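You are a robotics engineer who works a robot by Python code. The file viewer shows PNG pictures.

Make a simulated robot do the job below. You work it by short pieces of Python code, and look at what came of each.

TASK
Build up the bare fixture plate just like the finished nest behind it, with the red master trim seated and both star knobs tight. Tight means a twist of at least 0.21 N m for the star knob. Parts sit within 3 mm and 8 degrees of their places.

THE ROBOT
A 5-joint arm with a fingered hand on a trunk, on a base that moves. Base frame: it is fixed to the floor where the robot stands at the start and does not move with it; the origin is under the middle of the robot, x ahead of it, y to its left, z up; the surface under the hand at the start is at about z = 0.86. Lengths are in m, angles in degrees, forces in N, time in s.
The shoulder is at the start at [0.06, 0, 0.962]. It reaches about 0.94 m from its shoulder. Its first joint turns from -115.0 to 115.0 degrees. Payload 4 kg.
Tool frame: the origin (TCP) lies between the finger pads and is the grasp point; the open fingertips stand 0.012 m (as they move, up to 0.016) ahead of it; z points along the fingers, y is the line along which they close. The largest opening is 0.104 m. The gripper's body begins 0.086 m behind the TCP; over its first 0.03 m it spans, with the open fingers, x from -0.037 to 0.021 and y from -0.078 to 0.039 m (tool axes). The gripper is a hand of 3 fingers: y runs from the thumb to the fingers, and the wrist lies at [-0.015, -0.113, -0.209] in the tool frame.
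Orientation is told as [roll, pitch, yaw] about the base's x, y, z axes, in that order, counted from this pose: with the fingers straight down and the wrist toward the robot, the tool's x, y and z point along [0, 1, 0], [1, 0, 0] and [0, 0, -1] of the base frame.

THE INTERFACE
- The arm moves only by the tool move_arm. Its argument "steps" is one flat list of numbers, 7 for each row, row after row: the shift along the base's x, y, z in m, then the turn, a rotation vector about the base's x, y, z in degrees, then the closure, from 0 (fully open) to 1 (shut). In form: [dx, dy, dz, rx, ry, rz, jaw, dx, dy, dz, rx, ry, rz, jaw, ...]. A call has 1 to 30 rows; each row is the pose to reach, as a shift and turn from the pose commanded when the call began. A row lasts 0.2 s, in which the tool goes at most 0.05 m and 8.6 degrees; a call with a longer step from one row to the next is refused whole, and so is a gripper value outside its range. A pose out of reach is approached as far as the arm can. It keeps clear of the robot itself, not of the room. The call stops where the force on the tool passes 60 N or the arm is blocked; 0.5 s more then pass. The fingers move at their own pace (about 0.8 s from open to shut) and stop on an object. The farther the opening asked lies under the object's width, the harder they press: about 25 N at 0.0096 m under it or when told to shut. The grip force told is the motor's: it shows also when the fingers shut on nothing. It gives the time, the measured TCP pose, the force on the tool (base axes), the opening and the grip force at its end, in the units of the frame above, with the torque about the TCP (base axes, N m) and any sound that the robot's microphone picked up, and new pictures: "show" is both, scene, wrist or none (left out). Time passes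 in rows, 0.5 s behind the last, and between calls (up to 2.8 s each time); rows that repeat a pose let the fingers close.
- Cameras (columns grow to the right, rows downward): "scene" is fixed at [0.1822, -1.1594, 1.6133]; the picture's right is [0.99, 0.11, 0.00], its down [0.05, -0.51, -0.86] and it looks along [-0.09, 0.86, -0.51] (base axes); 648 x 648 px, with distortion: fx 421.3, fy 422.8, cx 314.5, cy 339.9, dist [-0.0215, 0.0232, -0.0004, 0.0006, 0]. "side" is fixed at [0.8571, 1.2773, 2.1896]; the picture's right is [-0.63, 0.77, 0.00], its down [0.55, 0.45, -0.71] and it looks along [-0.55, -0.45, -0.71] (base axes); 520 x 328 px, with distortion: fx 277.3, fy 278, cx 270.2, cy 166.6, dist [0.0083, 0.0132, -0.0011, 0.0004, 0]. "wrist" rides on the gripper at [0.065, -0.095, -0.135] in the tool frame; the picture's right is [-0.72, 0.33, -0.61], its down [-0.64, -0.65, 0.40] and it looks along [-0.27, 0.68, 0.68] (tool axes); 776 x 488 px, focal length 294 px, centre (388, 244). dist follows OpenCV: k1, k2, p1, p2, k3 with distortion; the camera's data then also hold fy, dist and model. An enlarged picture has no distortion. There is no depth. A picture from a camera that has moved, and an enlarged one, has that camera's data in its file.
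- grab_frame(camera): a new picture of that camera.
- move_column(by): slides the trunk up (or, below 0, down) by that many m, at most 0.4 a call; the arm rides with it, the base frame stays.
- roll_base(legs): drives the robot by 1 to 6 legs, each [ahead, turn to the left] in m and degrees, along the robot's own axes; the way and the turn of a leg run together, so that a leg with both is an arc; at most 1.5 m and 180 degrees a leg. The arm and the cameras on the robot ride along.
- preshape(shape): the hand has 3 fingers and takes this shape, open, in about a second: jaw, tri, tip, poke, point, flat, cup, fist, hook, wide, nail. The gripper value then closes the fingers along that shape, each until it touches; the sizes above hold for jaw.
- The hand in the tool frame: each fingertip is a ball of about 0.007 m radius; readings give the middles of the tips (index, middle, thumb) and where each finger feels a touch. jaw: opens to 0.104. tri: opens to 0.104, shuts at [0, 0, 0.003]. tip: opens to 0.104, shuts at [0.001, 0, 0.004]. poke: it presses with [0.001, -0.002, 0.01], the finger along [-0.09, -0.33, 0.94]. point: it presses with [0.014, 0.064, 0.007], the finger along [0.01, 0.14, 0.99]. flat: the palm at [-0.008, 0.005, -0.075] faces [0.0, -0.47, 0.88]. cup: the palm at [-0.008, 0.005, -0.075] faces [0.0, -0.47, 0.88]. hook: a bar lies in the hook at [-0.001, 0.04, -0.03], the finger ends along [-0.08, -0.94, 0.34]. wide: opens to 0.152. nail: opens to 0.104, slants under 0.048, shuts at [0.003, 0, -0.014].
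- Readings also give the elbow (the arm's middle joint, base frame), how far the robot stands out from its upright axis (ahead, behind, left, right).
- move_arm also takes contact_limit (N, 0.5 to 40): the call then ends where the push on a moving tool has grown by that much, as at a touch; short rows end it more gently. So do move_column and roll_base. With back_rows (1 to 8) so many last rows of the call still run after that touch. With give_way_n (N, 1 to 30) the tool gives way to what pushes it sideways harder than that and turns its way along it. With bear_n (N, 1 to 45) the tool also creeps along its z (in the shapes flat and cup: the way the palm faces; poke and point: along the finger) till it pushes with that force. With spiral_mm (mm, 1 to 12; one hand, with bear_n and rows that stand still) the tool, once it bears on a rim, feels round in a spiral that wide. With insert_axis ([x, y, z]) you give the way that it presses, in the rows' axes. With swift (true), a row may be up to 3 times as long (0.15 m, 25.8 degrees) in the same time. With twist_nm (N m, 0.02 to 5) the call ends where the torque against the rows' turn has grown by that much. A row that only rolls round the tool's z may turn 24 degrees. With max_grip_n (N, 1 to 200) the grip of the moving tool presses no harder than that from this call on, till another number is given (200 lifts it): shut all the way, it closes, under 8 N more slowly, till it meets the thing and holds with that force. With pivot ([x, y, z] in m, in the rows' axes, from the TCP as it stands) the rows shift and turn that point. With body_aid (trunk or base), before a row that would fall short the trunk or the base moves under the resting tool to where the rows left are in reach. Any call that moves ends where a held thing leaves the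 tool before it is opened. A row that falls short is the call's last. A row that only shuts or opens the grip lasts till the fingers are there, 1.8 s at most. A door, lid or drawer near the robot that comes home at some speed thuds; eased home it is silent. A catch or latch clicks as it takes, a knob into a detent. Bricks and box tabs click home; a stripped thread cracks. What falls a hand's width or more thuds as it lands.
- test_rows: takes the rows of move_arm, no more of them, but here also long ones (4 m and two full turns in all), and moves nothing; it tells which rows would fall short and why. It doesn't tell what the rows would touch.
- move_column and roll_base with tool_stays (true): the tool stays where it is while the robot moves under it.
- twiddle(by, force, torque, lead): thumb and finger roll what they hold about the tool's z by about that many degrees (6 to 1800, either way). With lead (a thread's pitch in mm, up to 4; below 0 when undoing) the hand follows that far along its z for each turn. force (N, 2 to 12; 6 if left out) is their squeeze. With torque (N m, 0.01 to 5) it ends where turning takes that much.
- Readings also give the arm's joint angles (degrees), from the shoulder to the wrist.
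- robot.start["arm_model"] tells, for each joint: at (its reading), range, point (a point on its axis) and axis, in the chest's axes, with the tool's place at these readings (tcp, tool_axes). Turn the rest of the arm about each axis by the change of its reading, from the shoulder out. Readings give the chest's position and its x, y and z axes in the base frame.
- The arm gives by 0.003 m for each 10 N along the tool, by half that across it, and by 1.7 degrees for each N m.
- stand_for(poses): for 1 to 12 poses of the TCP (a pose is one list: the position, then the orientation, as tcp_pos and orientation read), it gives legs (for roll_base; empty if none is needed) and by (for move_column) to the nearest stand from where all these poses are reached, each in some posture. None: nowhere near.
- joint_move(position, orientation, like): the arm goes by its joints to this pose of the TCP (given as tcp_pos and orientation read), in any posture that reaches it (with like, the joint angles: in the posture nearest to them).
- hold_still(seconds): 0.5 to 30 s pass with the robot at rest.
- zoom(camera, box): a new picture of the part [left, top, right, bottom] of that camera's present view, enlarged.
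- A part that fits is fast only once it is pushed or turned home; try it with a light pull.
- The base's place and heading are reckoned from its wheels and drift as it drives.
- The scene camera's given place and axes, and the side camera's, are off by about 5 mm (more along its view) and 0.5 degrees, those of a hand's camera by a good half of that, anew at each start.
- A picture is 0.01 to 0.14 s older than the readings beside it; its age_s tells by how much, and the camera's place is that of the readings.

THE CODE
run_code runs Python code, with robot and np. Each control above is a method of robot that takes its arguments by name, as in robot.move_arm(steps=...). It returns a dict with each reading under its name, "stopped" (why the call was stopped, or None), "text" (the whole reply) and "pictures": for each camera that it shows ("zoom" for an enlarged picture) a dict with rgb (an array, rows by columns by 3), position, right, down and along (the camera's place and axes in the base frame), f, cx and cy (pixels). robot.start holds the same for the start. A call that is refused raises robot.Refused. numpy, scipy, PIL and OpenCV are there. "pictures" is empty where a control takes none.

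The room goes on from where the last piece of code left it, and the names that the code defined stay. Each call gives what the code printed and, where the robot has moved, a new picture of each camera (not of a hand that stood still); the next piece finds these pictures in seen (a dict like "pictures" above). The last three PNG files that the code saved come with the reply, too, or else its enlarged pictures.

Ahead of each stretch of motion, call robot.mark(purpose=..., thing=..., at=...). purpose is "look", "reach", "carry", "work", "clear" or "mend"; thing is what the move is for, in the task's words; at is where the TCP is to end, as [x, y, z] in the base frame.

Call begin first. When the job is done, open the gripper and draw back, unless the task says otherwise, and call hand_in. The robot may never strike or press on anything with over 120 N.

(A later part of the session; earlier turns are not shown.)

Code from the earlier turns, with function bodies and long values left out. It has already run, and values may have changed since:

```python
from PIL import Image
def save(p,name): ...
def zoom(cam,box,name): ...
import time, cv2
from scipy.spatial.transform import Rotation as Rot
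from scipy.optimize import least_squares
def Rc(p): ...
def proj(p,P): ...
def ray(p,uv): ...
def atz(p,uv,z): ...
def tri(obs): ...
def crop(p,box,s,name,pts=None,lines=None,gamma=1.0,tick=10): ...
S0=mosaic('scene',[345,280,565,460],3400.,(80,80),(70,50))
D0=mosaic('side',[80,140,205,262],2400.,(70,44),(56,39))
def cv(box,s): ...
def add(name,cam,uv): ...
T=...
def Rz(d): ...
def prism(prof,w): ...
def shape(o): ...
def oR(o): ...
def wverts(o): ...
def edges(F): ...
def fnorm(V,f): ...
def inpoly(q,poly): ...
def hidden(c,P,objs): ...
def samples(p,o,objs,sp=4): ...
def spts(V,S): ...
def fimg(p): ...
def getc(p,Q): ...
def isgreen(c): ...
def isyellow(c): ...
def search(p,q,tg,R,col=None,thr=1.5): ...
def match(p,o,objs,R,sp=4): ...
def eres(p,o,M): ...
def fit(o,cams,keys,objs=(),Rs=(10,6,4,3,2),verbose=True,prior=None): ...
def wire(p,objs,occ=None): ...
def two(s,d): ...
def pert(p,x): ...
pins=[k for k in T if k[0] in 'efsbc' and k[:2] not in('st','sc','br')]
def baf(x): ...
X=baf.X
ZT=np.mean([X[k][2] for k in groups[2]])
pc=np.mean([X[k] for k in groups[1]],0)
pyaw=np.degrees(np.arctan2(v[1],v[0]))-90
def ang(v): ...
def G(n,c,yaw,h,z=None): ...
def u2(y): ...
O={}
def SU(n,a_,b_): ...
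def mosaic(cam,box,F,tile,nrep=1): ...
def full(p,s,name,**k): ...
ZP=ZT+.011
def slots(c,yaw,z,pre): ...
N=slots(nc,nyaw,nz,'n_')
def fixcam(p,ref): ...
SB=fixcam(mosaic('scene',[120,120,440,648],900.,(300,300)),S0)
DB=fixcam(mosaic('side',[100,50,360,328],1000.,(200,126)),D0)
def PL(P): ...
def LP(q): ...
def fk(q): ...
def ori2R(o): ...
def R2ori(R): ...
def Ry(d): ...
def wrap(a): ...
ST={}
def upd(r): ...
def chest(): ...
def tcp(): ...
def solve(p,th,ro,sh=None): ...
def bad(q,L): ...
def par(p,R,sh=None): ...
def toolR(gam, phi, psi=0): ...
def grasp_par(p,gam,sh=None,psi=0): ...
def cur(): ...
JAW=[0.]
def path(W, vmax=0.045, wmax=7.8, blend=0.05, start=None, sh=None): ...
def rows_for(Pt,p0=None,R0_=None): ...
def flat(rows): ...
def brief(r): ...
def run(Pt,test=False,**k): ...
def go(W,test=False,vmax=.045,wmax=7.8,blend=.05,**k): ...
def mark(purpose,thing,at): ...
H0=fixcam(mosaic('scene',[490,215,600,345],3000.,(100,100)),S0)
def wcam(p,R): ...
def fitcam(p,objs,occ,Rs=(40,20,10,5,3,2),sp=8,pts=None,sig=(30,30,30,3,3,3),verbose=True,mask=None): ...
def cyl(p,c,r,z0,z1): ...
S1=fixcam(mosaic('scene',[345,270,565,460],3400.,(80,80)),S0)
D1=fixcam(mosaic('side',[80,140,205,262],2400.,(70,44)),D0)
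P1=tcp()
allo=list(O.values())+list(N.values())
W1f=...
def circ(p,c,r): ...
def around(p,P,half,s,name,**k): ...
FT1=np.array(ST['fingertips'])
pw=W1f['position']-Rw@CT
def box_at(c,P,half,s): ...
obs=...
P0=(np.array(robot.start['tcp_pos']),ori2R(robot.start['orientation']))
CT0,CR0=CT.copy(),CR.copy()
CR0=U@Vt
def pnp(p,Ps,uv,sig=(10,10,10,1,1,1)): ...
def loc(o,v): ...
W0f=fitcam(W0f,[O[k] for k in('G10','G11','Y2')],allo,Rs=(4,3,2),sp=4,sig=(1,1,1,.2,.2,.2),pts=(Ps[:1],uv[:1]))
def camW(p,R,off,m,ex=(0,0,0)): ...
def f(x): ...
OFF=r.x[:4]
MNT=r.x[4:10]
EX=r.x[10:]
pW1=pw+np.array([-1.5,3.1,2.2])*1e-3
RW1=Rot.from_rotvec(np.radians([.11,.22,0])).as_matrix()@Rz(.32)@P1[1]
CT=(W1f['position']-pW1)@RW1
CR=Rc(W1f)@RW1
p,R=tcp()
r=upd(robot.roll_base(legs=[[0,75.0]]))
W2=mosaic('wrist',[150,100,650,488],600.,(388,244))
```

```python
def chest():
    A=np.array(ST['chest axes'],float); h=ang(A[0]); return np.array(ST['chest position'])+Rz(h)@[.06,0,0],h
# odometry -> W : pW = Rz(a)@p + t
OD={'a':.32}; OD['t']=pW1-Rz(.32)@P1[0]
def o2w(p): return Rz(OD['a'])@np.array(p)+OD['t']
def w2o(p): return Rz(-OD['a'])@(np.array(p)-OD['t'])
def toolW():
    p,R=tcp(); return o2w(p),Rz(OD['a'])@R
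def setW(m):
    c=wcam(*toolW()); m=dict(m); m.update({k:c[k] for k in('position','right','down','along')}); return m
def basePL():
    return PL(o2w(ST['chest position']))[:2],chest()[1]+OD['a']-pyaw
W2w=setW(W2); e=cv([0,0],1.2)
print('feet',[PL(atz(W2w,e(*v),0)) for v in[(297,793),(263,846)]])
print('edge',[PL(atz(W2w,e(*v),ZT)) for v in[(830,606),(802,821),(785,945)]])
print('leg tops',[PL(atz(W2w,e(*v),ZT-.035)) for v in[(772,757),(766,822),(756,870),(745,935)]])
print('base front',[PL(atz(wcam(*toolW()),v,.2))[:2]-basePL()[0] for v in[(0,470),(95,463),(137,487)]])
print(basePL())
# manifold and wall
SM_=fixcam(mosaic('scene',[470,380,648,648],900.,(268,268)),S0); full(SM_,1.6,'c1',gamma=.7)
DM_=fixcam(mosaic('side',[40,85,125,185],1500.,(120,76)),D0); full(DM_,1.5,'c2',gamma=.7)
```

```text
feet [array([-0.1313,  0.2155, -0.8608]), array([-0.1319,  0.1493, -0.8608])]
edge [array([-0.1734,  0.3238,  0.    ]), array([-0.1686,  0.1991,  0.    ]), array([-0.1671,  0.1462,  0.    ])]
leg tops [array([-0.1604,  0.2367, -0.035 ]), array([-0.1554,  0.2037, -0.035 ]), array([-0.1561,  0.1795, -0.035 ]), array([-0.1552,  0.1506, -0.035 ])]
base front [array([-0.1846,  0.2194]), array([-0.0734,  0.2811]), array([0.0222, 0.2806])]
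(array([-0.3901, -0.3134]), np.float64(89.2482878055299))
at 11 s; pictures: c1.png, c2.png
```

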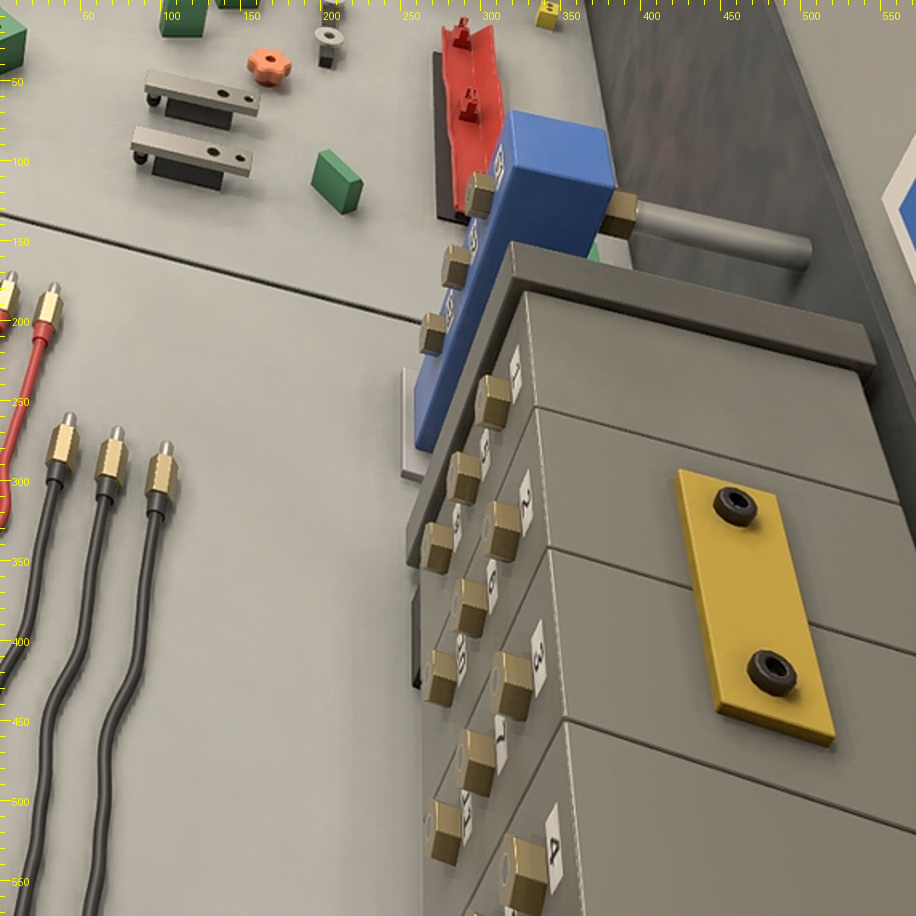

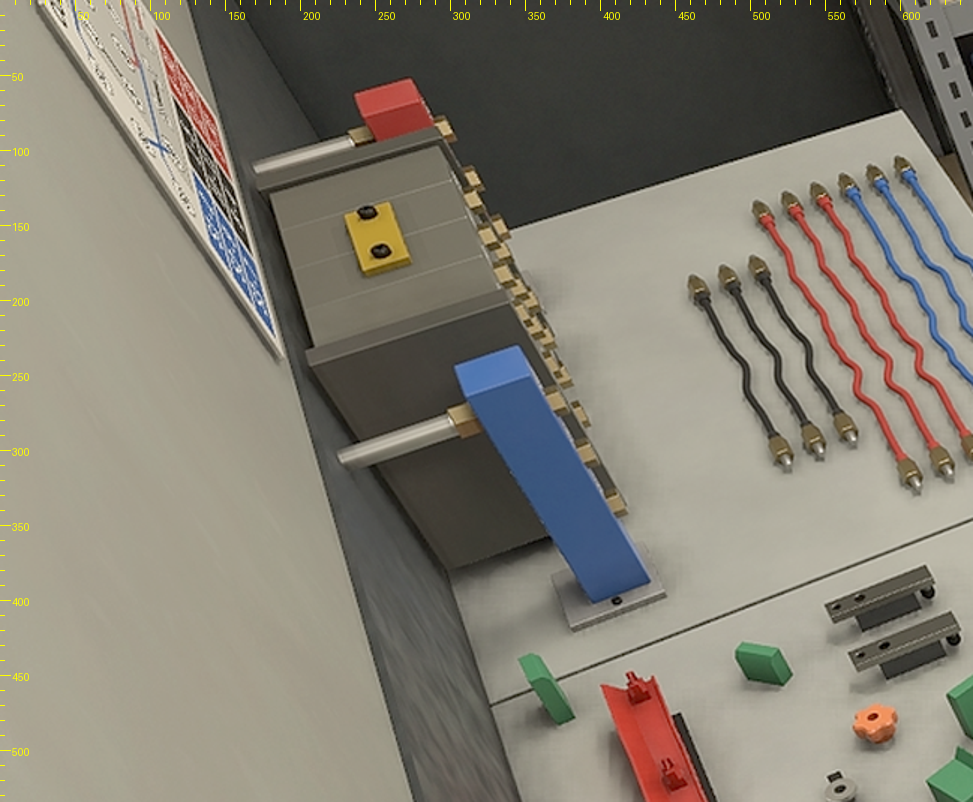

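```python
a=cv([0,0],1.6);b=cv([0,0],1.5)
for s,d in[((511,111),(531,376)),((606,129),(469,397)),((613,186),(456,365)),((811,253),(340,459)),((512,243),(513,287)),((863,325),(306,351))]:
    Q,e=tri([(SM_,a(*s)),(DM_,b(*d))]); print(PL(Q),e[0])
def tgrid(c,p,R,x=0,ys=range(-60,81,20),zs=range(-100,21,20)):
    L=[]
    for y in ys: L.append(proj(c,[p+R@np.array([x,y,z])*1e-3 for z in(zs[0],zs[-1])]))
    for z in zs: L.append(proj(c,[p+R@np.array([x,y,z])*1e-3 for y in(ys[0],ys[-1])]))
    return L
aS=around(S1,pW1+[.01,0,.04],(220,190),2.6,'c1',gamma=.6); aD=around(D1,pW1+[.0,0,.04],(130,120),4,'c2',gamma=.6)
aW=around(W1f,pW1+[.01,0,.025],(330,330),1.6,'c3',gamma=.6)
```

```text
[ 0.2406 -0.6766  0.2333] 0.00065040502891707
[ 0.2861 -0.6757  0.2339] 0.0013647634724675976
[ 0.2855 -0.7234  0.2351] 0.00013900585945073808
[ 0.3866 -0.7009  0.203 ] 0.0004926867283881679
[ 0.2296 -0.7952  0.2444] 0.002979308296425843
[ 0.3762 -0.7942  0.2453] 0.0009040383185196784
at 11 s; pictures: c1.png, c2.png, c3.png
```

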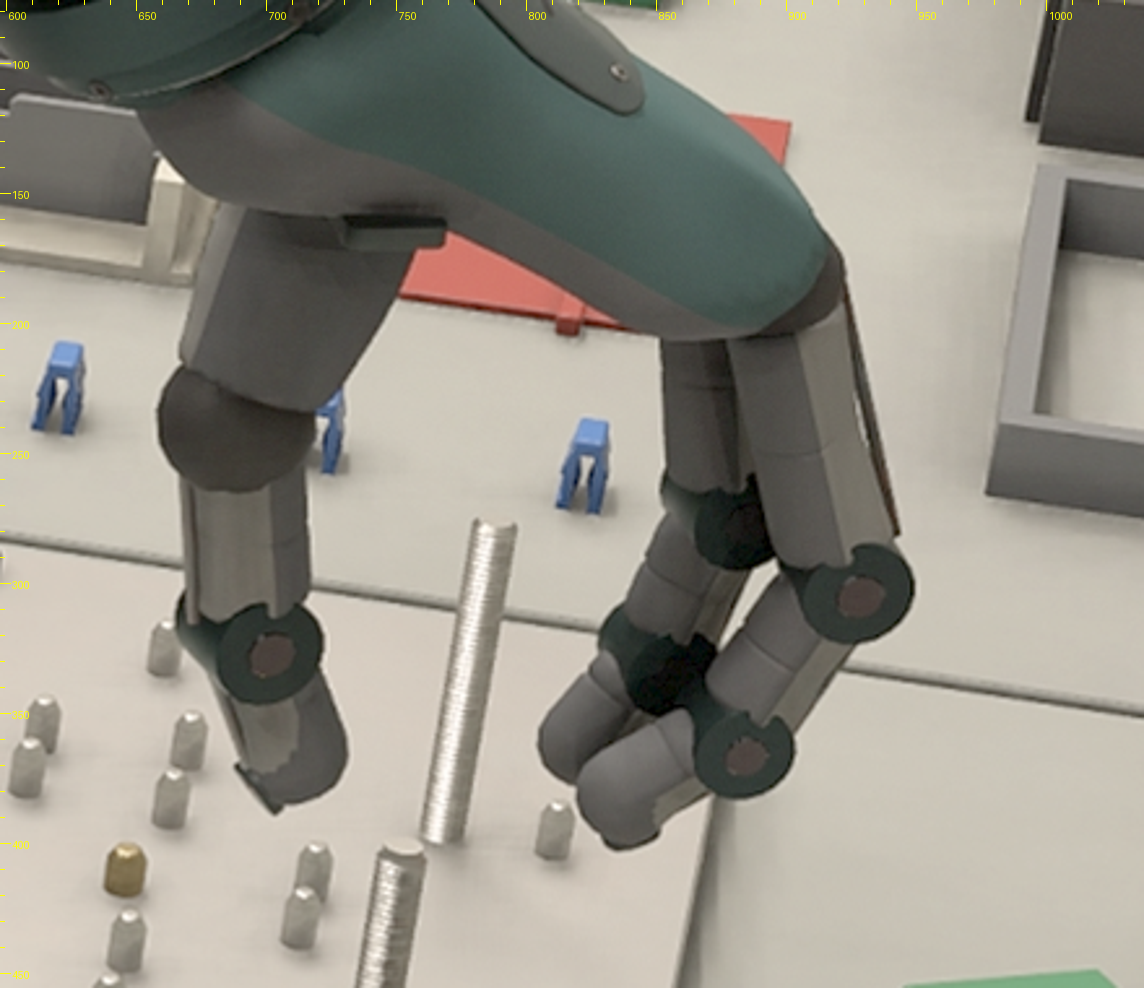

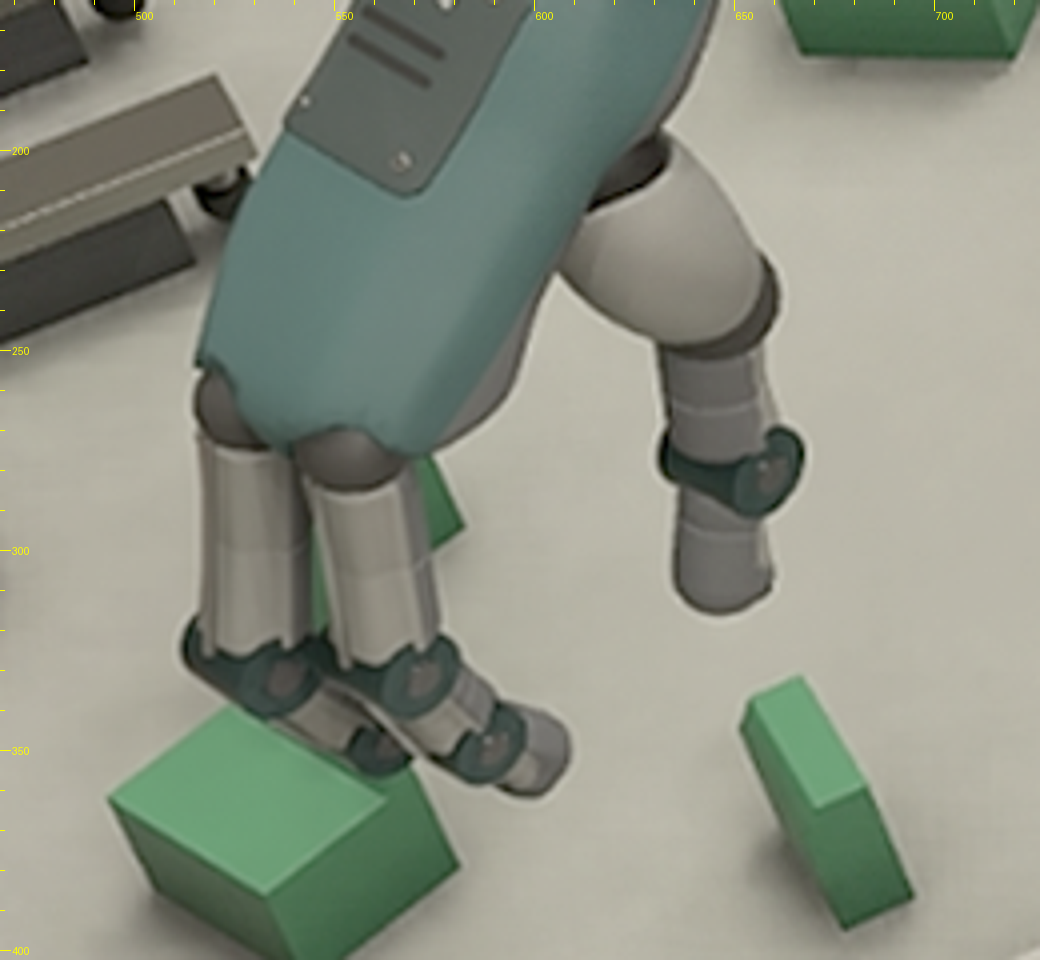

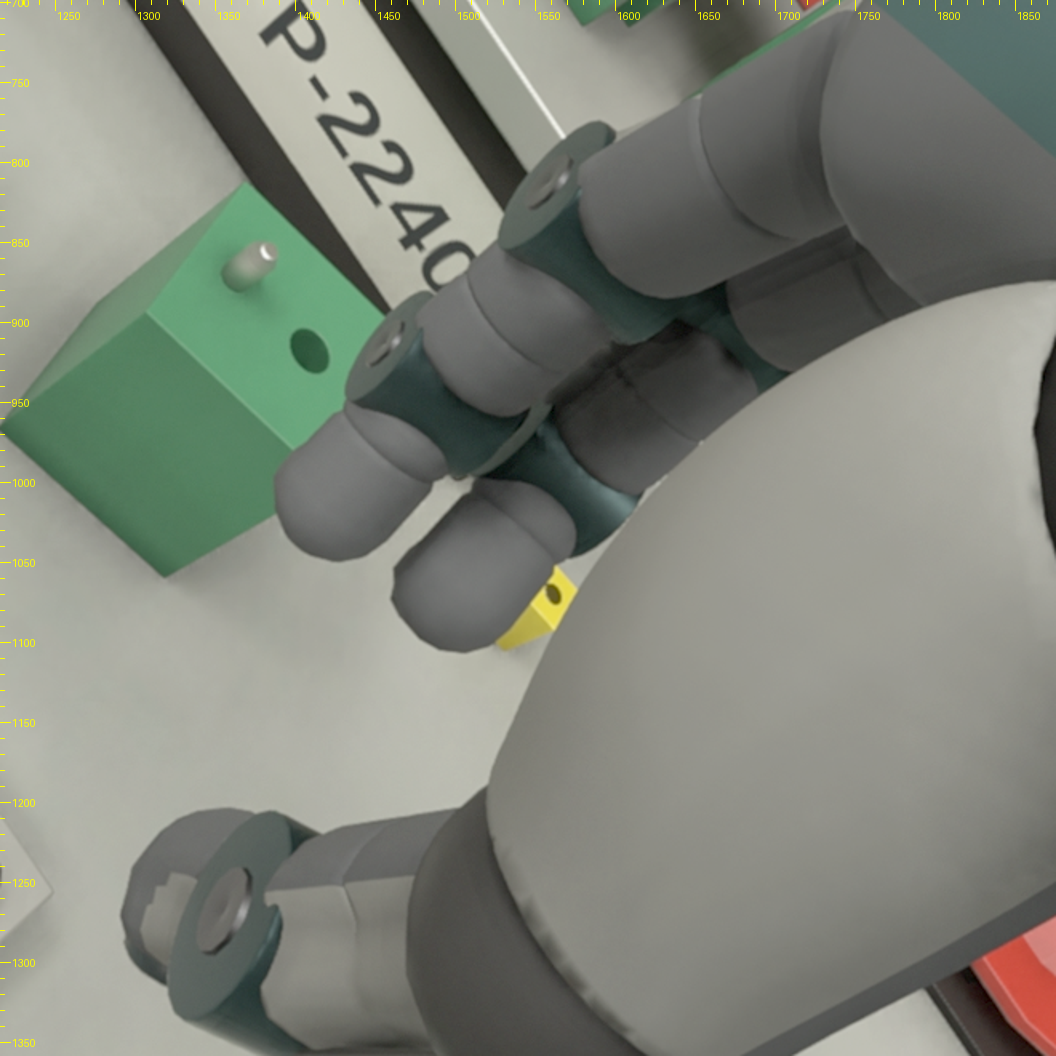

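```python
def tl(obs): 
    Q,e=tri(obs); return ((Q-pW1)@RW1*1e3).round(1),np.round(np.array(e)*1e3,1)
print('iDIP+',tl([(D1,aD(494,743)),(W1f,aW(386,344))])); print('iPIP+',tl([(D1,aD(423,677)),(W1f,aW(549,183))])); print('tIP+',tl([(D1,aD(768,472)),(W1f,aW(223,910))]))
def onx(c,uv,x):
    d=ray(c,uv)@RW1; o=(c['position']-pW1)@RW1; return ((o+d*(x*1e-3-o[0])/d[0])*1e3).round(1)
print('mDIP-',[onx(S1,aS(746,757),x) for x in(-18,-21)],'mDIP+',[onx(D1,aD(382,748),x) for x in(-2,-5)])
print('mPIP-',[onx(S1,aS(862,597),x) for x in(-20,-23)],'mPIP+',[onx(D1,aD(286,680),x) for x in(-2,-5)])
print('iDIP-',[onx(S1,aS(675,672),x) for x in(-2,1)],'iPIP-',[onx(S1,aS(748,522),x) for x in(-1,2)])
print('tIP-',[onx(S1,aS(272,657),x) for x in(-5,-8)])
print('tMCP',tl([(S1,aS(238,428)),(D1,aD(718,297))]),'mMCP',tl([(S1,aS(788,280)),(D1,aD(245,405))]),'iMCP',onx(D1,aD(352,440),11))
# open hand in the start picture
p0W=o2w(P0[0]); R0W=Rz(OD['a'])@P0[1]
def onx0(uv,x):
    d=ray(H0,uv)@R0W; o=(H0['position']-p0W)@R0W; return ((o+d*(x*1e-3-o[0])/d[0])*1e3).round(1)
print('open: tip',onx0((612,815),-11),'DIP',onx0((652,782),-20),'PIP',onx0((679,686),-22),'MCP',onx0((612,515),-13),'thumb tip',onx0((186,672),0),'IP',onx0((230,623),-7),'MCP',onx0((302,520),3))
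```

```text
iDIP+ (array([ 14.6,  28.9, -11.5]), array([0.1, 0.1]))
iPIP+ (array([ 16.8,  35.8, -35.3]), array([0.2, 0.2]))
tIP+ (array([  8.9, -34.5, -18.1]), array([0.1, 0.1]))
mDIP- [array([-18. ,  36. ,  -6.1]), array([-21. ,  34.9,  -7.7])] mDIP+ [array([-2. , 39.2, -9.3]), array([-5. , 38. , -6.3])]
mPIP- [array([-20. ,  47.5, -33.3]), array([-23. ,  46.3, -34.8])] mPIP+ [array([ -2. ,  48.4, -34.2]), array([ -5. ,  47.2, -31.3])]
iDIP- [array([ -2. ,  28.9, -11.8]), array([  1. ,  30. , -10.2])] iPIP- [array([ -1. ,  35.8, -35.9]), array([  2. ,  36.9, -34.5])]
tIP- [array([ -5. , -31.7, -15.5]), array([ -8. , -32.6, -17.1])]
tMCP (array([  1.5, -41. , -49.8]), array([0.9, 0.9])) mMCP (array([-10.9,  31.5, -79.2]), array([0.1, 0.1])) iMCP [ 11.   27.4 -80.2]
open: tip [-11.   56.2   6.2] DIP [-20.   63.1 -10.6] PIP [-22.   61.3 -40.1] MCP [-13.   32.3 -78.5] thumb tip [  0.  -62.7   4.3] IP [ -7.  -53.1 -17.7] MCP [  3.  -43.9 -49.9]
at 11 s; pictures: none, as the robot has not moved
```

```python
lib4=r'''
SHAPE=['jaw']
def hand(w,shape=None,tips=None):
    shape=shape or SHAPE[0]; w=w*1e3; f=w/2+5.8; t=-(w/2+7.6); d=f-22; S=[]
    xi=6. if shape=='jaw' else 1.
    I=[(xi,f,3.7,7),(xi+1,f+7-.12*d,-11.5,7.6),(xi*.5+5,36+.55*d,-35.5,8.4),(11,27,-80,10)]
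    M=[(-10.7,f,3.5,7),(-11,f+15-.23*d,-8,7.6),(-12,47.5+.44*d,-34.5,8.4),(-11,31.5,-79,10)]
    if shape!='jaw': M=MID_TIP
    Th=[(0,t,3,7.3),(1,t-9.5+.42*d,-18,8.4),(1.5,-41-.1*d,-50,11),(2,-41,-78,17),(0,-40,-100,20)]
    for ch in(I,M,Th):
        ch=np.array(ch,float)
        for a,b in zip(ch[:-1],ch[1:]): S+=list(np.linspace(a,b,int(np.linalg.norm((a-b)[:3])/5)+2)[:-1])
        S.append(ch[-1])
    S+=[(-2,15,-95,22),(-6,-10,-113,27),(-10,-40,-133,32),(-15,-65,-150,42),(-15,-90,-180,42),(-15,-113,-209,45),(-15,-155,-265,50),(65,-97,-140,24),(40,-95,-150,15)]
    return np.array(S,float)*1e-3
MID_TIP=[(-11,8,-38,7),(-11,22,-34,7.6),(-12,33,-42,8.4),(-11,31.5,-79,10)]
def B(n,u0,u1,v0,v1,z0,z1):
    c=LP([(u0+u1)/2,(v0+v1)/2,z0]); return dict(n=n,k='box',col=None,x=c[0],y=c[1],z=c[2],yaw=pyaw,t=u1-u0,w=v1-v0,h=z1-z0)
def CY(n,u,v,r,z0,z1):
    c=LP([u,v,z0]); return dict(n=n,k='cyl',x=c[0],y=c[1],z=c[2],r=r,h=z1-z0)
def sdbox(q,lo,hi):
    d=np.maximum(lo-q,q-hi); return np.linalg.norm(np.maximum(d,0),axis=-1)+np.minimum(d.max(-1),0)
def sdf(o,P):
    q=P-[o['x'],o['y'],o['z']]
    if o['k']=='cyl':
        d=np.stack([np.hypot(q[:,0],q[:,1])-o['r'],np.maximum(-q[:,2],q[:,2]-o['h'])],-1); return np.linalg.norm(np.maximum(d,0),axis=-1)+np.minimum(d.max(-1),0)
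    q=q@oR(o); t,w,h=o['t'],o['w'],o['h']; d=sdbox(q,np.array([-t/2,-w/2,0]),np.array([t/2,w/2,h]))
    if o['k']=='sup':
        for i in range(3): d=np.minimum(d,sdbox(q,np.array([-t/2,-w/2,h]),np.array([-t/2+o['lw']-(o['lw']-o['l0'])*(i+.7)/3,w/2,h+o['lh']*(i+1)/3])))
    if o['k']=='guide':
        n=np.array([o['cz'],o['cx']])/np.hypot(o['cz'],o['cx']); d=np.maximum(d,(q[:,0]-t/2)*n[0]+(q[:,2]-h+o['cz'])*n[1])
    return d
def obstacles(skip=()): return [o for o in list(O.values())+list(FIX.values()) if o['n'] not in skip]
def clear(pW,RW,w,skip=(),shape=None,top=3,extra=None):
    S=hand(w,shape); P=pW+S[:,:3]@RW.T; r=S[:,3]
    if extra is not None: P=np.r_[P,extra]; r=np.r_[r,np.zeros(len(extra))]
    res=[]
    for o in obstacles(skip):
        d=sdf(o,P)-r; i=d.argmin(); res.append((round(float(d[i])*1e3,1),o['n'],int(i)))
    return sorted(res)[:top]
def hand_hides(p,P,pW,RW,w,pad=.0015):
    S=hand(w)[:-2]; C=pW+S[:,:3]@RW.T-p['position']; D=P-p['position']; L=np.linalg.norm(D,axis=1); D=D/L[:,None]
    t=D@C.T; d2=(C*C).sum(1)[None]-t*t
    return ((d2<(S[:,3]+pad)**2)&(t>0)&(t<L[:,None]+.002)).any(1)
HH=[None]
_samples0=samples if '_samples0' not in globals() else _samples0
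def samples(p,o,objs,sp=4):
    S=_samples0(p,o,objs,sp)
    if len(S) and HH[0] is not None: S=S[~hand_hides(p,spts(wverts(o)[0],S),*HH[0])]
    return S
HELD={}
def held_obj(pW=None,RW=None):
    if pW is None: pW,RW=toolW()
    o=HELD['o']; c=pW+RW@HELD['p']; R=RW@HELD['R']; setpose(o,c,R); return o
def setpose(o,c,R):
    z=R[:,2]; ax=np.cross([0,0,1.],z); rv=ax/(np.linalg.norm(ax)+1e-12)*np.arccos(np.clip(z[2],-1,1)); R2=Rot.from_rotvec(rv).as_matrix().T@R
    o.update(x=c[0],y=c[1],z=c[2],rx=np.degrees(rv[0]),ry=np.degrees(rv[1]),yaw=ang(R2[:,0]))
def opos(o): return np.array([o['x'],o['y'],o['z']])
def landmarks(): return [o for o in list(O.values())+list(NM.values()) if o['k']!='cyl' and o.get('lm',True) and o is not HELD.get('o')]
def occl(): return [o for o in list(O.values())+list(NM.values())+[FIX[k] for k in('riser','ntrim')] if o['k']!='cyl']
def coarse(rng=(.03,.03,4.)):
    fr=robot.grab_frame(camera='wrist')['pictures']['wrist']; c=setW(fr); pW,RW=toolW(); w=ST['gripper_width']
    g=isgreen(cv2.GaussianBlur(fr['rgb'].astype(np.float32),(0,0),.7)).astype(np.float32)
    uu,vv=np.meshgrid(np.arange(0,776,4),np.arange(0,488,4)); far=c['position']+np.stack([(uu-388)/293.8,(vv-244)/293.8,np.ones_like(uu,float)],-1).reshape(-1,3)@Rc(c)
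    hm=hand_hides(c,far,pW,RW,w,.001).reshape(uu.shape).astype(np.uint8); hm=cv2.resize(hm,(776,488),interpolation=cv2.INTER_NEAREST)
    if HELD: cv2.fillConvexPoly(hm,cv2.convexHull(proj(c,wverts(held_obj())[0]).astype(np.int32)),1); hm=cv2.dilate(hm,np.ones((9,9)))
    val=(1-hm).astype(np.float32); g=g*val
    L=[wverts(o)[0] for o in landmarks() if o.get('col','g')=='g']; b=o2w(ST['chest position'])
    def score(x,s):
        Ro=Rz(x[2]); q=dict(c,position=Ro@(c['position']-b)+b+[x[0],x[1],0],right=Ro@c['right'],down=Ro@c['down'],along=Ro@c['along']); m=np.zeros((244,388),np.uint8)
        for V in L:
            if ((V-q['position'])@q['along']).min()>.03: cv2.fillConvexPoly(m,cv2.convexHull(np.clip(proj(q,V)*8,-2e4,2e4).astype(np.int32)),1,shift=4)
        m=m*V2; return -(m*GB[s]).sum()/(np.sqrt(m.sum()*G2.sum())+1)
    G2=cv2.resize(g,(388,244),interpolation=cv2.INTER_AREA); V2=cv2.resize(val,(388,244),interpolation=cv2.INTER_AREA); GB={s:cv2.GaussianBlur(G2,(0,0),s) for s in(.6,3)}
    from scipy.optimize import minimize
    cand=sorted([(score((a,b_,t),3),a,b_,t) for a in np.linspace(-rng[0],rng[0],7) for b_ in np.linspace(-rng[1],rng[1],7) for t in np.linspace(-rng[2],rng[2],7)])[:4]
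    best=None
    for cd in cand:
        x=np.array(cd[1:])
        for s,k in((3,1),(.6,.3)):
            r=minimize(score,x,args=(s,),method='Nelder-Mead',options=dict(initial_simplex=x+k*np.array([[0,0,0],[.006,0,0],[0,.006,0],[0,0,.8]]),xatol=2e-4,fatol=1e-4,maxfev=150)); x=r.x
        if best is None or r.fun<best.fun: best=r
    x=best.x; Ro=Rz(x[2]); OD['t']=Ro@(OD['t']-b)+b+[x[0],x[1],0]; OD['a']+=x[2]
    print('coarse',(x[:2]*1e3).round(1),round(x[2],2),'score %.2f'%-best.fun)
CAL=[]
def locate(do_coarse=True,name=None,Rs=(12,6,3,2)):
    global WL
    if do_coarse: coarse()
    m=setW(mosaic('wrist',[0,0,660,488],1000.,(240,151))); pW,RW=toolW(); HH[0]=(pW,RW,ST['gripper_width'])
    if HELD: held_obj()
    WL=fitcam(m,landmarks(),occl(),Rs=Rs,sig=(5,5,1.5,.2,.2,1))
    Rw=Rc(WL).T@CR; pw=WL['position']-Rw@CT; rv=np.degrees(Rot.from_matrix(Rw@RW.T).as_rotvec())
    p,R=tcp(); OD['a']+=rv[2]; OD['t']=pw-Rz(OD['a'])@p; CAL.append((p,R,pw,Rw,dict(OD)))
    HH[0]=(pw,Rw,ST['gripper_width']); u,h=basePL()
    print('tool corr',((pw-pW)*1e3).round(1),rv.round(2),'dz',round(OD['t'][2]*1e3,1),'base',u.round(4),round(h,2))
    if name: full(WL,.5,name,lines=wire(WL,landmarks(),occl()),pts=proj(WL,[X[k] for k in T]),tick=20)
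    return WL
LEGS=np.array([[-.152,.138],[-.152,.25],[-.152,.195],[-.152,-.55],[-.152,-.662],[-.152,-.605],[-.152,.95]])
BOUT=np.array([(.286,.085),(.22,.24),(.11,.326),(-.11,.326),(-.22,.24),(-.286,.085)]); BOUT=np.r_[BOUT,(BOUT*[1,-1])[::-1]]
_e=np.roll(BOUT,-1,0)-BOUT; BN=np.c_[_e[:,1],-_e[:,0]]; BN/=np.linalg.norm(BN,axis=1)[:,None]
def base_clear(b,h):
    q=(LEGS-b)@Rz(h)[:2,:2]; return min(((q[:,None]-BOUT[None])*BN[None]).sum(-1).max(1).min(),b[1]+1.0)
def rollout(b,h,legs,n=8):
    b=np.array(b,float); out=[]
    for a,t in legs:
        for i in range(n):
            dt=t/n; b=b+a/n*np.sinc(dt/360)*u2(h+dt/2)[:2]; h+=dt; out.append((b,h))
    return out
def plan_base(wp,beta,nlegs=1,lane=-.505,head=90.,wl=20.,wh=.004,Lmax=.66,Lmin=.3,margin=.02,jmax=107,x0=None):
    # the shoulder is to lie on the line through the wrist point wp (plate coords) at azimuth beta
    from scipy.optimize import minimize
    b0,h0=basePL(); e=u2(beta)[:2]; m0=min(margin,base_clear(b0,h0)-.003)
    def end(x):
        tr=rollout(b0,h0,x.reshape(-1,2)*[1,100]); b,h=tr[-1]; return tr,b,h,np.array(wp[:2])-(b+.06*u2(h)[:2])
    def cost(x):
        tr,b,h,d=end(x); l=x.reshape(-1,2); return np.sqrt(l[:,0]**2+(l[:,1]*.55)**2+1e-6).sum()+wl*10*(b[0]-lane)**2+wh*(h-head)**2/5
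    def ineq(x):
        tr,b,h,d=end(x); return np.r_[[base_clear(*t)-m0 for t in tr[:-1]],base_clear(b,h)-margin,Lmax-d@e,d@e-Lmin,(jmax-abs(wrap(h-beta)))*.01]
    eq=lambda x:np.cross(np.r_[e,0],np.r_[end(x)[3],0])[2]
    best=None; rs=np.random.RandomState(0)
    for k in range(6 if nlegs>1 else 2):
        xs=np.array(x0,float).reshape(-1,2)/[1,100] if x0 is not None and k==0 else rs.randn(nlegs,2)*.15*(k>0)
        r=minimize(cost,xs.ravel(),method='SLSQP',constraints=[dict(type='ineq',fun=ineq),dict(type='eq',fun=eq)],options=dict(maxiter=100))
        if ineq(r.x).min()>-1e-3 and abs(eq(r.x))<1e-3 and(best is None or r.fun<best.fun): best=r
    if best is None: print('no base plan'); return None
    tr,b,h,d=end(best.x); legs=[[round(float(a),4),round(float(t*100),2)] for a,t in best.x.reshape(-1,2) if abs(a)>.002 or abs(t)>.004]
    print('legs',legs,'end',b.round(3),round(h,1),'wrist r',round(float(d@e),3),'clear',round(min(base_clear(*t) for t in tr),3),'cost',round(best.fun,2)); return legs
'''
open('lib4.py','w').write(lib4); exec(lib4)
SL_=slots(pc,pyaw,ZP,'')
FIX={o['n']:o for o in[B('table',-.164,.386,-1.4,1.05,-.03,0),B('wall',.385,.5,-1.5,1.5,0,1),B('plate',-.0745,.0745,-.169,.169,0,.011),B('riser',.2145,.3635,-.169,.169,0,.081),
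 B('ntrim',.2545,.292,-.12,.12,.1,.122),B('nest',.24,.348,-.135,.135,.08,.135),B('nknobs',.26,.348,-.1,.1,.13,.172),B('manifold',.225,.386,-.73,-.672,0,.24),B('mould',.21,.386,-1.2,-.79,0,.27),
 CY('studP',.0309,.0797,.004,.011,.0735),CY('studN',.0309,-.0797,.004,.011,.0895),B('trim',.24,.295,-.565,-.315,0,.05),B('bar1',.042,.128,-.464,-.446,0,.03),B('bar2',.042,.128,-.534,-.516,0,.03),
 B('wrail',.163,.187,-.35,-.25,0,.016),CY('K1',-.1065,-.2716,.017,0,.022),CY('K2',.1314,-.3874,.017,0,.022),B('other',-.12,.38,.23,1.0,0,.05)]}
for k in pins+['brP','brN']:
    q=PL(X[k]); FIX['pin_'+k]=CY('pin_'+k,q[0],q[1],.003,.011,.0195)
HH[0]=None; NM={}
for k in('eP','eN','fP','fN','bP','bN','sM','cN','yN'):
    o=dict(N[k]); fit(o,[S1,D1,W1f],['x','y','z'],[x for x in allo if x is not N[k]]+[FIX['ntrim']],Rs=(3,2,2),verbose=False); print(k,((opos(o)-opos(N[k]))@Rz(pyaw)*1e3).round(2)); NM[k]=o
```

```text
eP [ 0.84 -0.06 -0.21]
eN [0.89 0.39 0.88]
fP [ 0.78  0.03 -0.12]
fN [ 0.84  0.51 -0.17]
bP [ 0.72  0.07 -0.51]
bN [ 0.96  0.35 -0.57]
sM [ 2.15  0.86 -1.18]
cN [1.11 0.33 0.85]
yN [ 3.03  1.   -1.77]
at 11 s; pictures: none, as the robot has not moved
```

```python
dN=Rz(pyaw)@[.00085,.0002,-.0001]
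NM={k:dict(N[k],x=N[k]['x']+dN[0],y=N[k]['y']+dN[1],z=N[k]['z']+dN[2]) for k in N}
for k in('sP','sN','cP','yP','yN'): NM[k]['lm']=False
# heading drift seen on the bench edge
b=o2w(ST['chest position']); Ro=Rz(-1.5); OD['t']=Ro@(OD['t']-b)+b; OD['a']-=1.5
def LO(q): return w2o(LP(q))
def check(Pt,skip=(),top=2):
    res=[]
    for w in Pt:
        R,q,L,az=solve(w[:3],w[3],w[4]); pW,RW=o2w(w[:3]),Rz(OD['a'])@R; ex=None; sk=tuple(skip)
        if HELD:
            V,F=shape(HELD['o']); ex=pW+(HELD['p']+V@HELD['R'].T)@RW.T; sk+=(HELD['o']['n'],)
        res.append(clear(pW,RW,max(.104*(1-w[5]),HELD.get('w',0)),sk,top=1,extra=ex)[0][:2]+(bad(q,L),))
    print('clear:',' '.join('%s/%.0f%s'%(n,d,b or '') for d,n,b in res))
P=LO([.27,-.245,.12]); mark('reach','yellow sensor',P)
r=upd(robot.preshape(shape='tip')); SHAPE[0]='tip'; JAW[0]=0.; brief(r); print(r['fingertips'])
Pt=path([[*LO([-.12,.02,.17]),141,0,.3],[*LO([.05,-.2,.16]),138,0,.6],[*P,133,0,.76]],blend=.12); check(Pt)
```

```text
t 11.8 tcp [0.0781, 0.4541, 1.002] [0.0, -0.2, 79.1] F [-0.4, -0.5, -0.3] T [-0.01, 0.0, 0.0] w 0.0974 g 0.0 j [-5.0, 15.3, 0.0, 143.6, 0.0, -16.2, 0.1] stop None
[[0.0012, 0.0581, 0.0028], [-0.0093, -0.0043, -0.0437], [0.0007, -0.059, 0.0022]]
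clear: table/268 table/232[('j2', 148.9)] table/200[('j2', 151.1)] table/174[('j2', 152.3)] table/158[('j2', 152.6)] G1/143[('j2', 152.2)] G1/121[('j2', 151.6)] G1/107[('j2', 150.9)] G1/103[('j2', 150.1)] studN/94[('j2', 149.2)] studN/72[('j2', 148.0)] studN/73 studN/92 CH/112 CH/107 riser/86 riser/72 riser/72 riser/74 riser/75
at 12 s; pictures: scene, wrist, side
```

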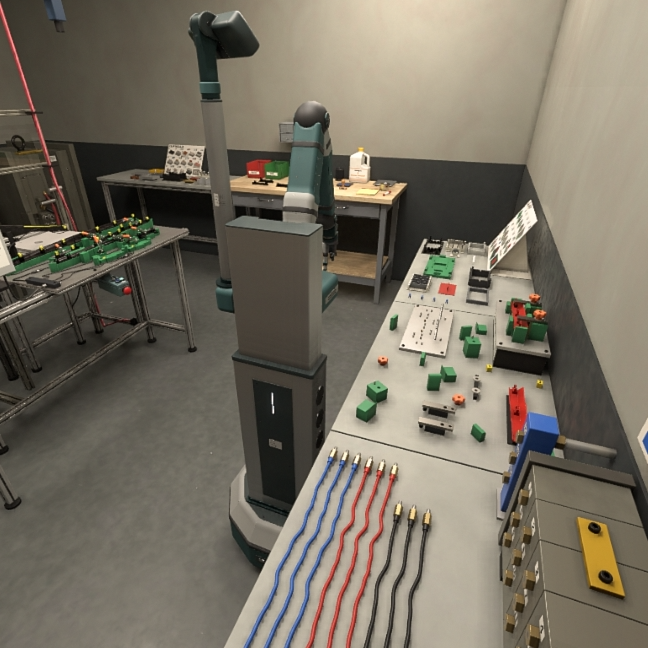

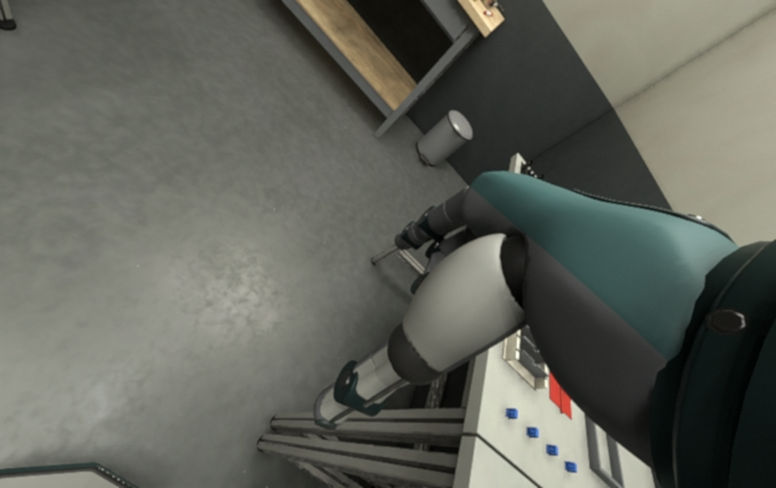

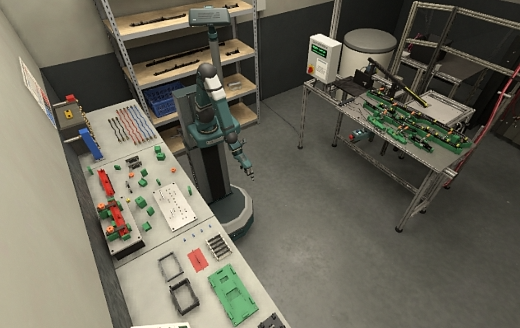

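```python
MID_TIP=[(-9.3,-4.3,-43.7,7),(-10,11,-36,7.6),(-12,31,-37,8.4),(-11,31.5,-79,10)]
Pt=path([[*LO([-.23,.16,.16]),142,0,.15],[*LO([-.04,.03,.17]),141,0,.4],[*LO([.13,-.2,.15]),137,0,.65],[*P,133,0,.76]],blend=.12); check(Pt)
r=run(Pt); print(r['fingertips'])
locate(name='c1')
```

```text
clear: table/267 table/229 table/197 other/165 other/138 other/126 other/135 G1/121 G1/111 studP/100 studP/104 studN/81 studN/63 studN/64 studN/84 CH/94 riser/73 riser/66 riser/68 riser/73 riser/75
t 17.3 tcp [0.66, -0.0862, 0.9804] [0.3, -10.0, -14.2] F [0.1, -0.3, 0.1] T [-0.04, -0.01, 0.03] w 0.0224 g 0.1 j [88.0, 44.9, 0.0, 97.7, 0.0, -9.7, 0.4] stop None
    joints allow a turn about the tool's z of: [0.0, 0.0]
[[-0.0001, 0.0189, 0.0042], [-0.0092, -0.0041, -0.0486], [-0.0007, -0.0203, 0.0022]]
coarse [-4.2 -5.8] 1.17 score 0.72
cam shift [ 1.73  2.18 -3.43 -0.11 -0.31 -0.24] n 672 med 0.48 inl 0.90
tool corr [ 2.   1.6 -2.7] [-0.11 -0.31 -0.24] dz -1.6 base [-0.3913 -0.3155] 88.63
at 17 s; pictures: scene, wrist, side, c1.png
```

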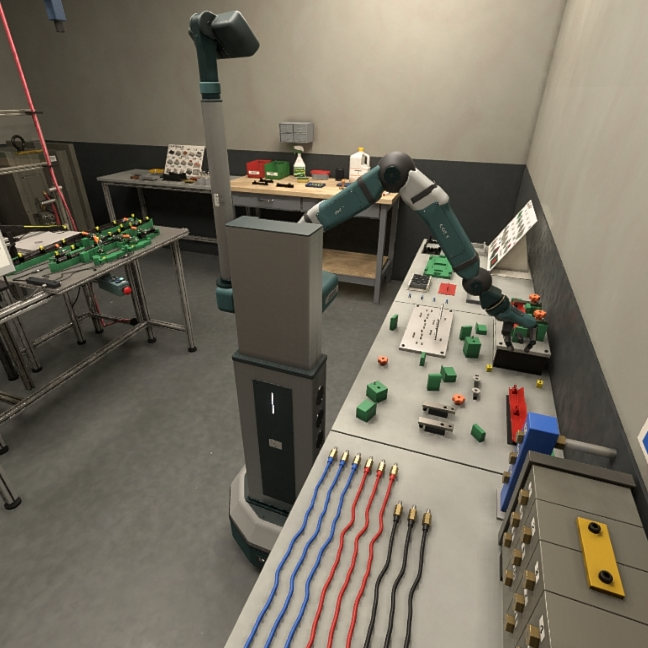

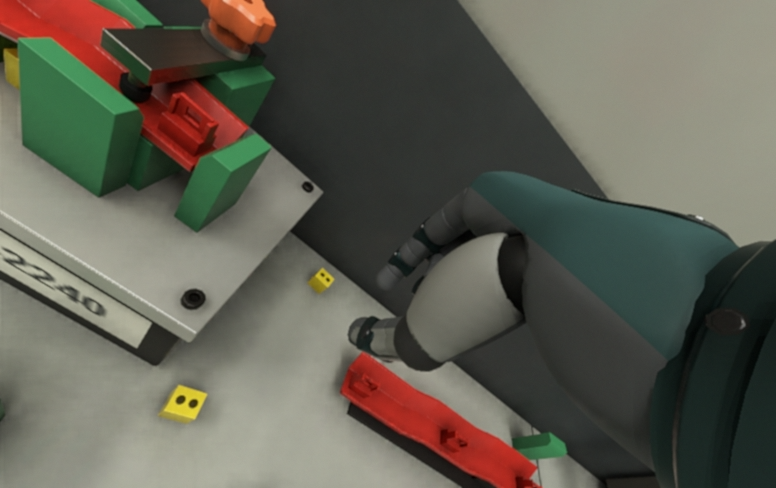

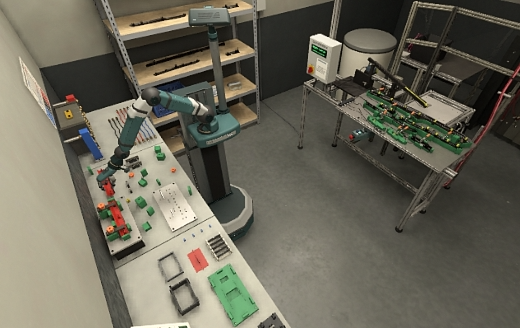

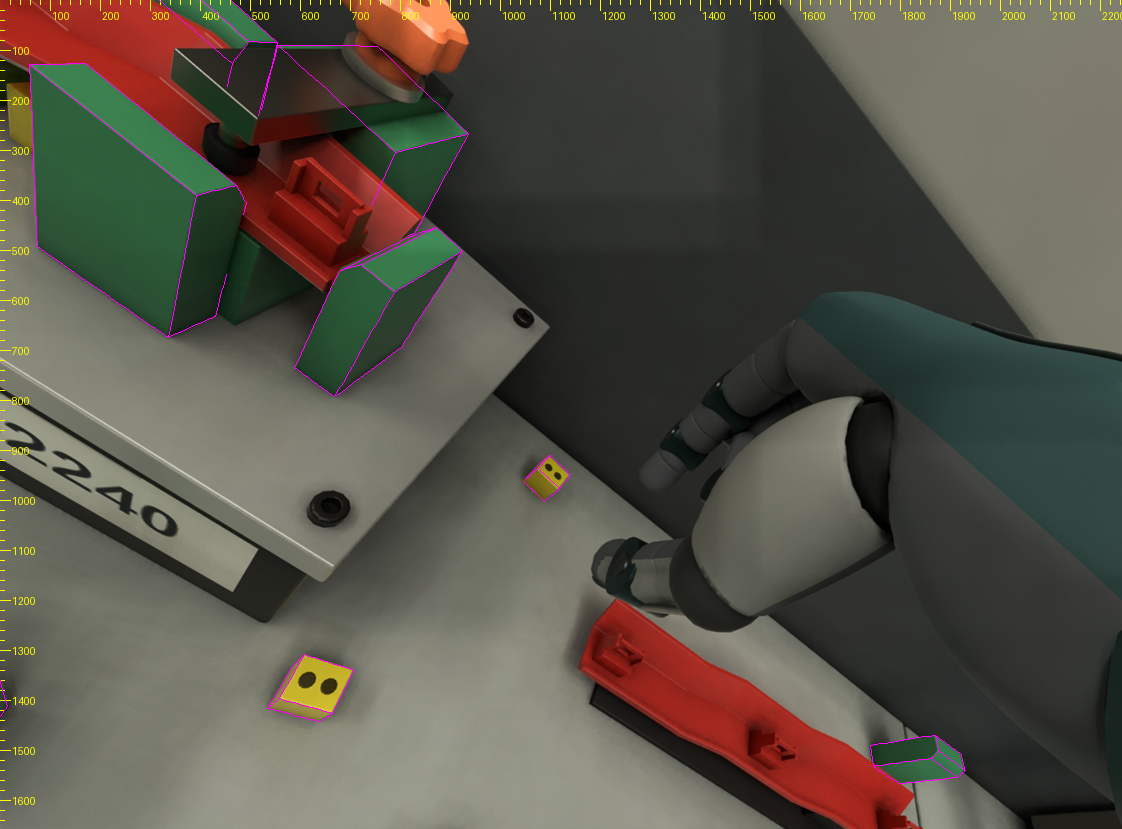

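```python
def snap(cam,P,half=.06,nrep=1):
    ref,f,c,F,tile=(S0,421.3,(314.5,339.9),3400.,(80,80)) if cam=='scene' else (D0,277.3,(270.2,166.6),2400.,(70,44))
    q=dict(ref,f=f,cx=c[0],cy=c[1]); u,v=proj(q,P)[0]; h=half*f/((np.array(P)-ref['position'])@ref['along'])
    return fixcam(mosaic(cam,[int(u-h),int(v-h),int(u+h)+1,int(v+h)+1],F,tile,nrep),ref)
def side_by(ims,name):
    I=[Image.open(i+'.png') for i in ims]; W=sum(i.width for i in I); H=max(i.height for i in I); o=Image.new('RGB',(W,H)); x=0
    for i in I: o.paste(i,(x,0)); x+=i.width
    o.save(name+'.png'); import os
    for i in ims: os.remove(i+'.png')
def view(P,half=.04,name='c1',lines=None,cams=None,gamma=.65,px=470):
    cams=cams or [snap('scene',P,half),snap('side',P,half),WL]; nm=[]
    for i,c in enumerate(cams):
        h=half*c['f']/((np.array(P)-c['position'])@c['along']); around(c,P,h,px/2/h,'t%d'%i,lines=lines(c) if lines else None,gamma=gamma,tick=0); nm.append('t%d'%i)
    side_by(nm,name); return cams
def tipsW():
    pW,RW=toolW(); return pW+np.array(ST['fingertips'])@RW.T
pW,RW=toolW(); Sx=hand(.0252)
cams=view(pW+[0,0,.02],.045,'c1',lambda c:[circ(c,t,.007) for t in tipsW()])
view(pW+[0,0,.02],.045,'c2',lambda c:[circ(c,pW+RW@s[:3],s[3]) for s in Sx[:-9:2]],cams)
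o=O['Y2']; print(o)
for psi in(-8,-12,-16):
    p=w2o(opos(o)+[0,0,.0135]); th,ro,phi=grasp_par(p,o['yaw']-OD['a'],psi=psi); R,q,L,az=solve(p,th,ro); print(psi,phi,q,L,clear(o2w(p),Rz(OD['a'])@R,.022,top=4))
```

```text
{'n': 'Y2', 'k': 'box', 'col': 'y', 'x': np.float64(0.736053266306877), 'y': np.float64(-0.11239917518899639), 'z': np.float64(0.8607786966316282), 'yaw': np.float64(-21.736454998033047), 't': np.float64(0.013668813586767643), 'w': np.float64(0.016924973659898368), 'h': np.float64(0.016644037419776415)}
-8 6.843747162952523 [87.9071 68.2408 69.9311 -3.622   9.5303] 0.6116527120759524 [(0.5, 'wall', 10), (0.7, 'table', 40), (3.3, 'Y2', 0), (6.7, 'nest', 71)]
-12 7.306828157254877 [ 87.9022  67.8556  73.1612 -10.4919   9.4186] 0.6019336538430818 [(-0.6, 'table', 40), (3.3, 'Y2', 0), (3.4, 'wall', 10), (6.9, 'nest', 71)]
-16 7.736090711036008 [ 87.8954  67.8532  75.8336 -17.1818   9.2628] 0.5935312815803632 [(-1.8, 'table', 40), (2.9, 'Y2', 40), (6.4, 'wall', 10), (10.7, 'nest', 71)]
at 17 s; pictures: c1.png, c2.png
```

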